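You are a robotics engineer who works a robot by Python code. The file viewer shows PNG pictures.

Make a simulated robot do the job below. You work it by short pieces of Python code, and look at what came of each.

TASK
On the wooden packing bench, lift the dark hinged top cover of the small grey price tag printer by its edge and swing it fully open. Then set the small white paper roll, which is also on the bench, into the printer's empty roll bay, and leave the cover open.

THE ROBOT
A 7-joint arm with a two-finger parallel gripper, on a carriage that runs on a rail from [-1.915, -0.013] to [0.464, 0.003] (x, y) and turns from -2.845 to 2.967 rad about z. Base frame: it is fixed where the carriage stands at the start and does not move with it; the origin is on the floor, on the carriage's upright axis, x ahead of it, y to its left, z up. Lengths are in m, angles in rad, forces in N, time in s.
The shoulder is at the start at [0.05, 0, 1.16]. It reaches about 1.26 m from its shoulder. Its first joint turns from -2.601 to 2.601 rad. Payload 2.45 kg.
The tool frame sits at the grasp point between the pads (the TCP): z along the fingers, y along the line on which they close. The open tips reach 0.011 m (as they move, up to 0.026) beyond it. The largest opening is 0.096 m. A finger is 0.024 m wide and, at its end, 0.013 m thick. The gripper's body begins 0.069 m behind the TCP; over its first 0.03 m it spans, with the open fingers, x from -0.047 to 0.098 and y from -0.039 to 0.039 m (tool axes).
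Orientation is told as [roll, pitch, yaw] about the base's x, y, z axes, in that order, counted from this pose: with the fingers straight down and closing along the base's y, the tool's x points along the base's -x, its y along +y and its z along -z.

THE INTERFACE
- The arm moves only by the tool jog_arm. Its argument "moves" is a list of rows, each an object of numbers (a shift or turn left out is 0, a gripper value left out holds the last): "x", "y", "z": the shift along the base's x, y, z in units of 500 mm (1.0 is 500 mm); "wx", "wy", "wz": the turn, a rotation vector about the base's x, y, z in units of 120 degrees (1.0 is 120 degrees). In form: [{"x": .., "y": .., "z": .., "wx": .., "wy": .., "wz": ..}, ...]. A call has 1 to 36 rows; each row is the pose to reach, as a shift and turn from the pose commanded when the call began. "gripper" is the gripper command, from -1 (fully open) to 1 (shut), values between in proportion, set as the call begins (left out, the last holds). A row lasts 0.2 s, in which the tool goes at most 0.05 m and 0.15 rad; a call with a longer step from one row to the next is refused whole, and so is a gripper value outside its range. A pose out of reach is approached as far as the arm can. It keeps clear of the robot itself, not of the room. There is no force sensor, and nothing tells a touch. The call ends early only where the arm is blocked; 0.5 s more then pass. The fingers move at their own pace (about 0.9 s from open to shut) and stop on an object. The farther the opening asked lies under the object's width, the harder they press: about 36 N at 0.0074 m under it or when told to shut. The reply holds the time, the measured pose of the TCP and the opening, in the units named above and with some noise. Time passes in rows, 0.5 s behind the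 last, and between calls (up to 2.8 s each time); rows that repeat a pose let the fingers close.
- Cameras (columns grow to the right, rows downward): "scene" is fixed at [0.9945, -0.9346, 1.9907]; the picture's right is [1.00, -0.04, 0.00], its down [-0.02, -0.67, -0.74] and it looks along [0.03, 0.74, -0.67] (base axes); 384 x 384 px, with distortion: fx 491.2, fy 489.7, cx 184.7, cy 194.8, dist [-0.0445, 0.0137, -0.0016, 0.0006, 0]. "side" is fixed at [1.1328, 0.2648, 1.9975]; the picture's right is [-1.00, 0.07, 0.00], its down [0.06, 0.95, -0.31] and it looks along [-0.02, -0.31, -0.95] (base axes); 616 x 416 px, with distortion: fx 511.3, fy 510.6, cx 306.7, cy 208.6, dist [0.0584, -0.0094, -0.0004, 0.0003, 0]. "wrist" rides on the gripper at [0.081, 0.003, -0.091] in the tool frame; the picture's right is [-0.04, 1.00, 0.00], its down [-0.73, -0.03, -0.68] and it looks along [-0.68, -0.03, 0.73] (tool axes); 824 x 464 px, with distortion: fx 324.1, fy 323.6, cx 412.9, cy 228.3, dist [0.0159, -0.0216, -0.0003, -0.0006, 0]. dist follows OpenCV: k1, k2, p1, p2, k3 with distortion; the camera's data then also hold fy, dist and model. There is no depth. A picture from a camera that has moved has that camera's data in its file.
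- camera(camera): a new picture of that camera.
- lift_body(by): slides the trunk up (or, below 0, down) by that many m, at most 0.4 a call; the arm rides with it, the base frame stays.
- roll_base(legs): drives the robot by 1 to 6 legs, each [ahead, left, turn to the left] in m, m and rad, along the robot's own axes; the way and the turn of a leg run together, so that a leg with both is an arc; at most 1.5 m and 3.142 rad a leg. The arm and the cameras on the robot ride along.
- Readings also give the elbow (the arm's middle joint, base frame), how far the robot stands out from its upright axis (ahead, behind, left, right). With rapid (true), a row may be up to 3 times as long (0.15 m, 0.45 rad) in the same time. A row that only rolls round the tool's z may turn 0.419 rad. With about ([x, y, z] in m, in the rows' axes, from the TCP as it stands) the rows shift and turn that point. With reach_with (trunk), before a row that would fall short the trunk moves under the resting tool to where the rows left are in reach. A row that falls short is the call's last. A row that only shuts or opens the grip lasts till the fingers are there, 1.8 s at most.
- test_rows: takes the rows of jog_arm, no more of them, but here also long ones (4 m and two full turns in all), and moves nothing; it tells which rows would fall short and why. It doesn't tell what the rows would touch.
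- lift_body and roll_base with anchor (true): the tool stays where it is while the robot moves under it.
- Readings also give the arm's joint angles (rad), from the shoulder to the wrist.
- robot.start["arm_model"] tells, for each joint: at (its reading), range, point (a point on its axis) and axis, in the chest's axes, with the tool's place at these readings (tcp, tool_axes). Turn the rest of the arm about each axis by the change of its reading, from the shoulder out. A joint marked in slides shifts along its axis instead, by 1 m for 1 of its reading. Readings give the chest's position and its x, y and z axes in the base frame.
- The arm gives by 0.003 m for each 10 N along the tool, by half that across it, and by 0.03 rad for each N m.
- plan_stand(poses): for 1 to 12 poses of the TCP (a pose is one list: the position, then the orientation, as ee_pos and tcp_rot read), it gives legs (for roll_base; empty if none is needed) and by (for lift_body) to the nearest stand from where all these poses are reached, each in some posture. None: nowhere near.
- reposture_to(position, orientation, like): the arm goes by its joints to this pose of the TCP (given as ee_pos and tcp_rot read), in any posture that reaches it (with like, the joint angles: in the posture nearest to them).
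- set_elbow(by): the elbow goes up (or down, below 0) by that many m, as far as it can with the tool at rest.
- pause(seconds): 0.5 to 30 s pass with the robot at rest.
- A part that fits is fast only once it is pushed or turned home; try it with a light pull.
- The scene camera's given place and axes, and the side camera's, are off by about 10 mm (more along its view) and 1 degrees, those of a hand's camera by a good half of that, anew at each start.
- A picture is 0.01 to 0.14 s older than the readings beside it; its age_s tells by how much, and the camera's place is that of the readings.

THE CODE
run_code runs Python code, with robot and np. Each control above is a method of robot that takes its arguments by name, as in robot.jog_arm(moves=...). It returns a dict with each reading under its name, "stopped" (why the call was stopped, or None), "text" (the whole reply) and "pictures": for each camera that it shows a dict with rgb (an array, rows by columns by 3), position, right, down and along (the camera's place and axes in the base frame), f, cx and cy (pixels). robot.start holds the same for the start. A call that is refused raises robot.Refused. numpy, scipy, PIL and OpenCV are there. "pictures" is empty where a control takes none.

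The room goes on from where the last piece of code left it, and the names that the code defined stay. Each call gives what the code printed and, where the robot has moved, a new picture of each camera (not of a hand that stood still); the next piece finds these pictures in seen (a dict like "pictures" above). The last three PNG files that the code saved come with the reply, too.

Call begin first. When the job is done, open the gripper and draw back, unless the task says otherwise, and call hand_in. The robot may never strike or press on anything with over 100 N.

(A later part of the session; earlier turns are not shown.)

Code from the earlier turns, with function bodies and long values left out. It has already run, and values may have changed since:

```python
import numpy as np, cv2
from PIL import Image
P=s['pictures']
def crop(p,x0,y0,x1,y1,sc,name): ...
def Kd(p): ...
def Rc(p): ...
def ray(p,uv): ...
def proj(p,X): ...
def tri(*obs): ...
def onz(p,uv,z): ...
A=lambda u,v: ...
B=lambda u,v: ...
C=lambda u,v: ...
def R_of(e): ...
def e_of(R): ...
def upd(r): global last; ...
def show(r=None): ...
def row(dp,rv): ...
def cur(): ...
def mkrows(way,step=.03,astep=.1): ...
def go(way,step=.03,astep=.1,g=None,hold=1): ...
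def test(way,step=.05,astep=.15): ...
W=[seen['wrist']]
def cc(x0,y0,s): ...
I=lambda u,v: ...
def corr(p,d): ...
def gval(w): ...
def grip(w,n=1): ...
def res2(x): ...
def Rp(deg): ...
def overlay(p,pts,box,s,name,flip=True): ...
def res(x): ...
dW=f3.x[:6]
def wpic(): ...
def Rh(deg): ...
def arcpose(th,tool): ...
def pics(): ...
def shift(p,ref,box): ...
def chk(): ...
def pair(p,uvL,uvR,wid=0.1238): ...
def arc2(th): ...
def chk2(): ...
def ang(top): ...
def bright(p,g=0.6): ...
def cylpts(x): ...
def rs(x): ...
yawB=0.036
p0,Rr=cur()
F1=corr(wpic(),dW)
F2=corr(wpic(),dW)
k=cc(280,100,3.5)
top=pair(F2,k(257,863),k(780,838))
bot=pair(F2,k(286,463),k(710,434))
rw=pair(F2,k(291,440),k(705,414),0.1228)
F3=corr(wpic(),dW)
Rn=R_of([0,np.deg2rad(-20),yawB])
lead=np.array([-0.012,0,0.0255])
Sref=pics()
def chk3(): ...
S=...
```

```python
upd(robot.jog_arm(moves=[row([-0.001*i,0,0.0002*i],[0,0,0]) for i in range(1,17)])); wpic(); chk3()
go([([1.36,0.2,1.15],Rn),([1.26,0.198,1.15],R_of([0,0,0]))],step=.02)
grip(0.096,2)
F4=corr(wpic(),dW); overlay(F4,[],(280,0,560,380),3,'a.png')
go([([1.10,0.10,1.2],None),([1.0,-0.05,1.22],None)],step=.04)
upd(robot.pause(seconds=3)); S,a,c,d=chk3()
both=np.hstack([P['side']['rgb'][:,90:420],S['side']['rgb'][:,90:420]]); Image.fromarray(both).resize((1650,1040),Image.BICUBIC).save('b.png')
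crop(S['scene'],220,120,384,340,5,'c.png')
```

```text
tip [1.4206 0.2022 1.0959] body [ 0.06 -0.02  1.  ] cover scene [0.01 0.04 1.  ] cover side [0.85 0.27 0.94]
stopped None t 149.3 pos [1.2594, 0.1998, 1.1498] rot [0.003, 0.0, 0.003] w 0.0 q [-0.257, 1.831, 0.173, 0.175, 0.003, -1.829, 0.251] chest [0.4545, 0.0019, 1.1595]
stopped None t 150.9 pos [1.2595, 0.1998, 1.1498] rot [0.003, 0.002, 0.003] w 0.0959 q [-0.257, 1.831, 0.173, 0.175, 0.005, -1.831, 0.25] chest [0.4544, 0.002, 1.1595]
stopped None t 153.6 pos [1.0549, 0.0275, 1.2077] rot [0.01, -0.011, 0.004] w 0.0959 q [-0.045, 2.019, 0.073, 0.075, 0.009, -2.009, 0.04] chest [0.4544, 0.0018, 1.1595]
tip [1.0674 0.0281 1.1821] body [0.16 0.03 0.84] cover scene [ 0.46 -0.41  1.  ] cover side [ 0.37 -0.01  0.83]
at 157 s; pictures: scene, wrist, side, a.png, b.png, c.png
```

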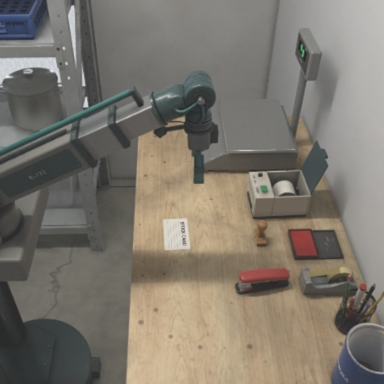

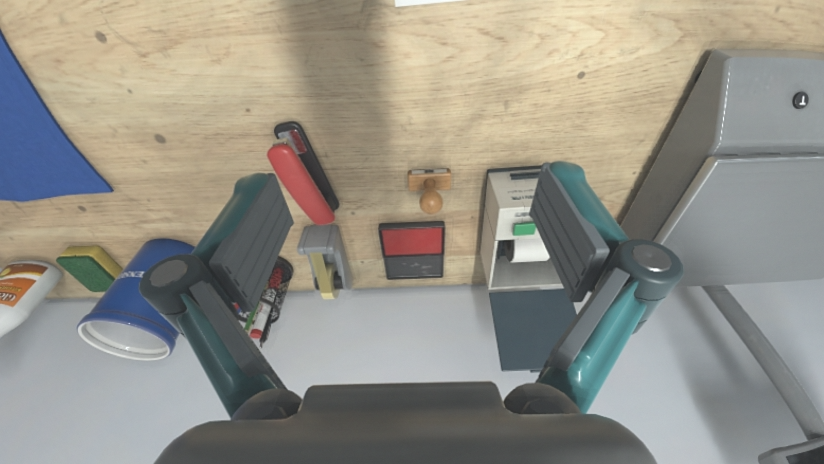

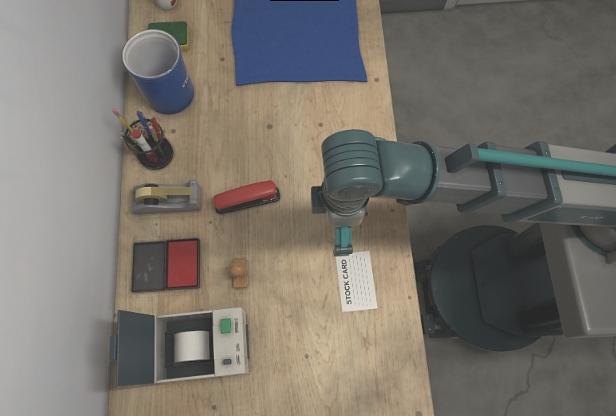

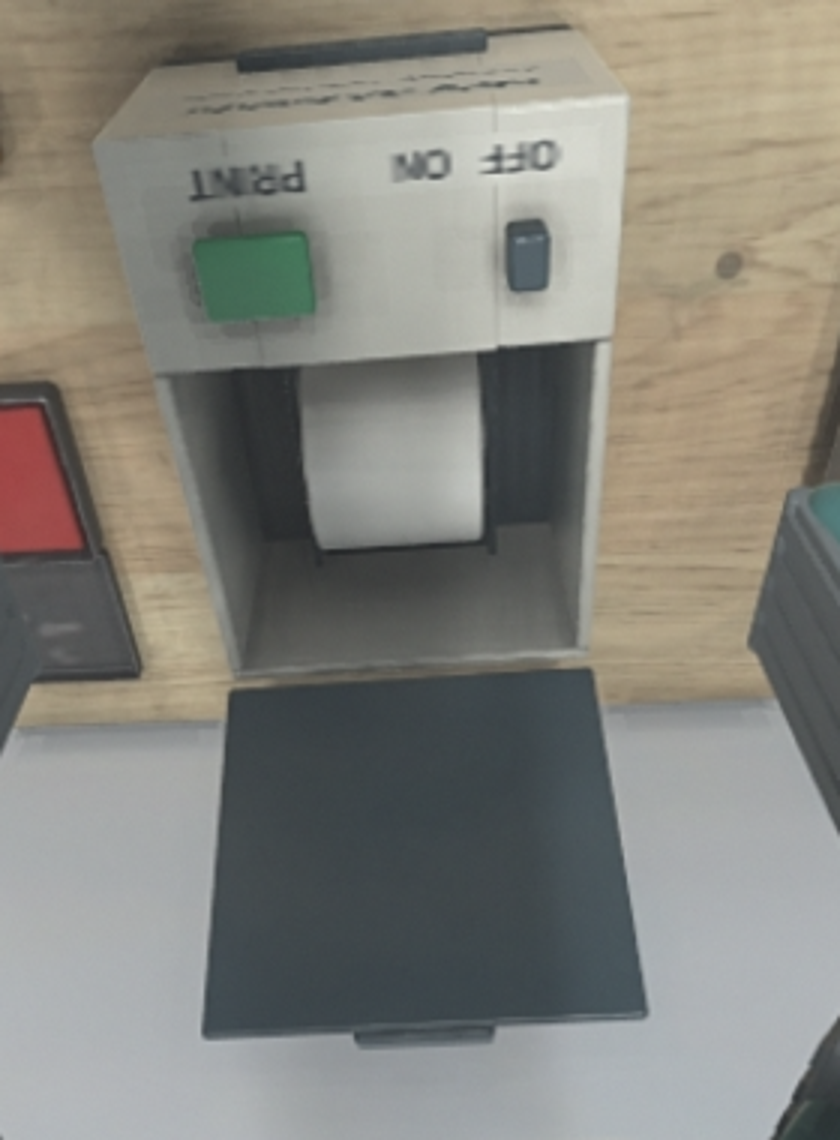

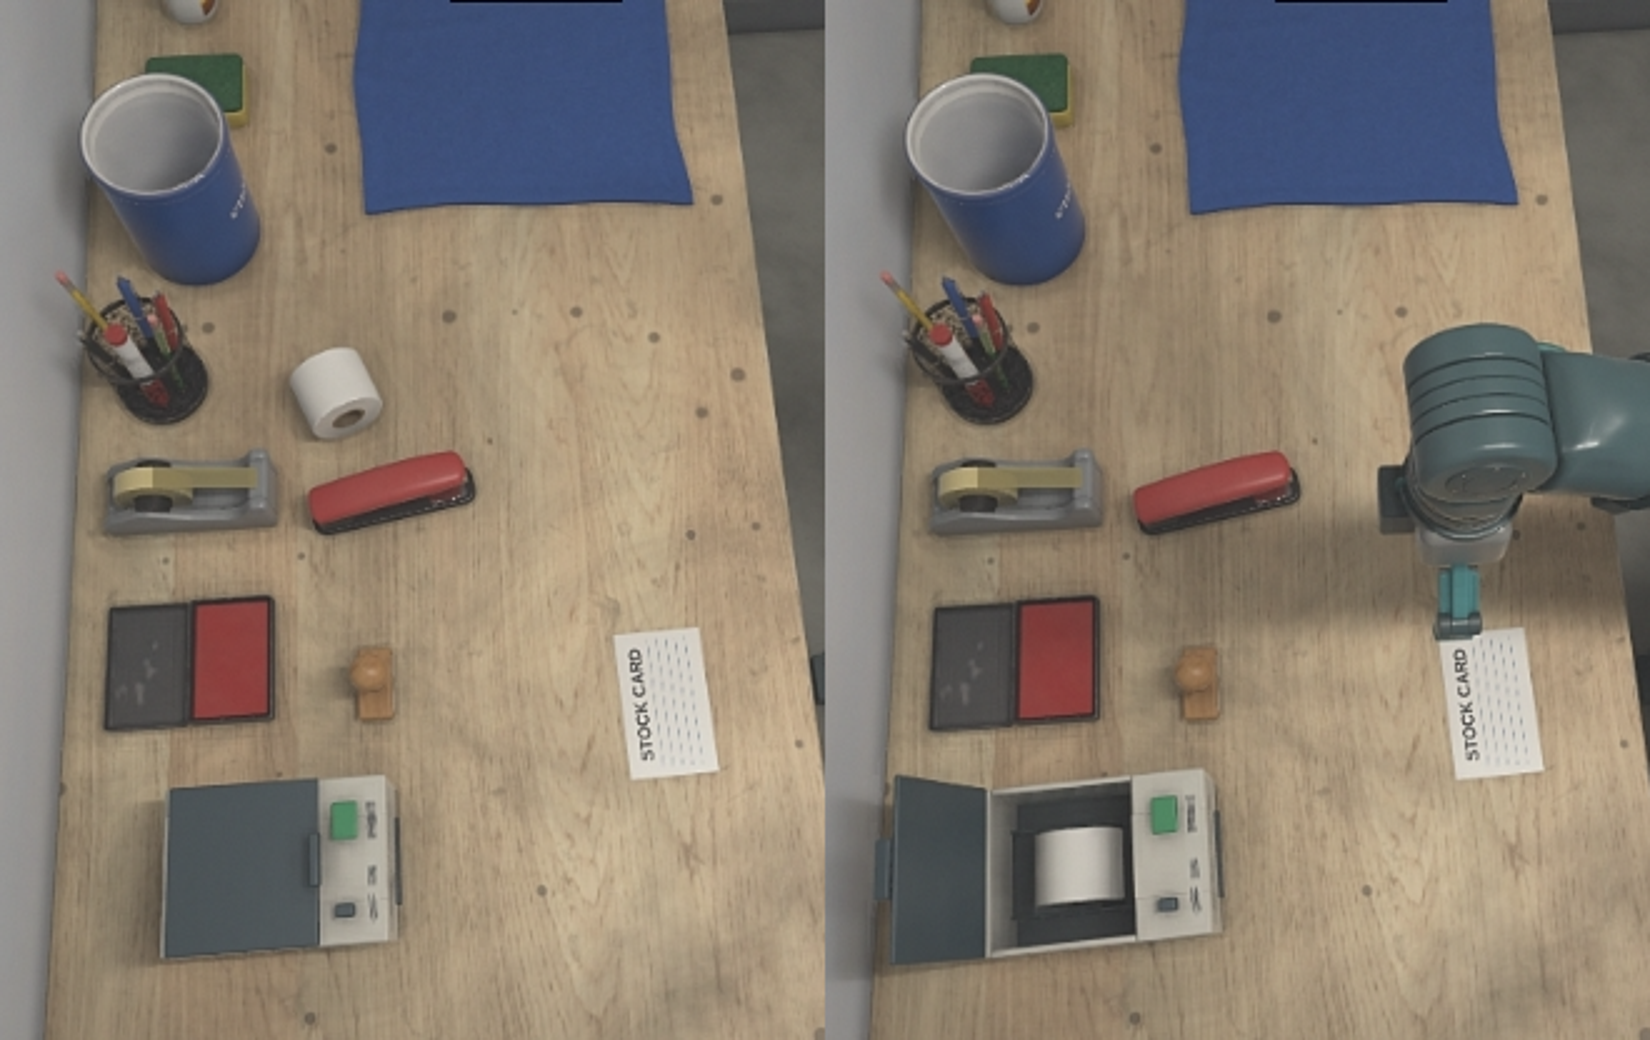

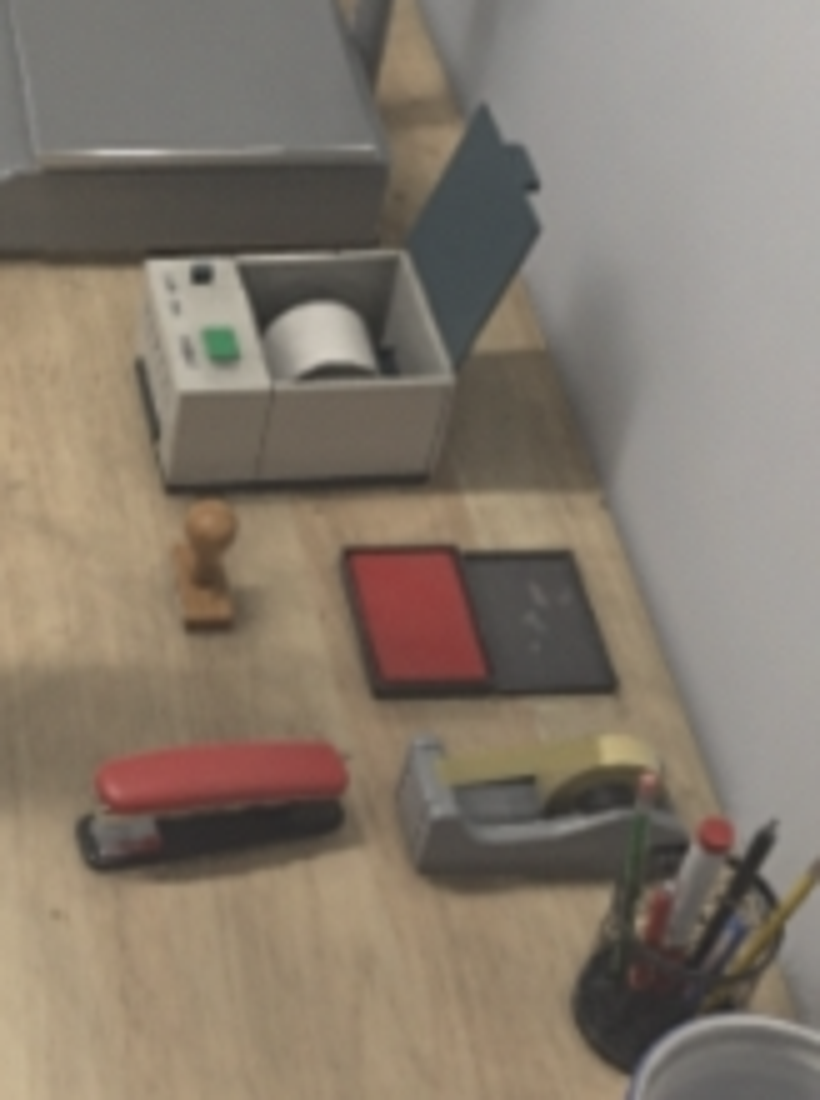

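Request:
hand_in()

```text
Handed in.
```

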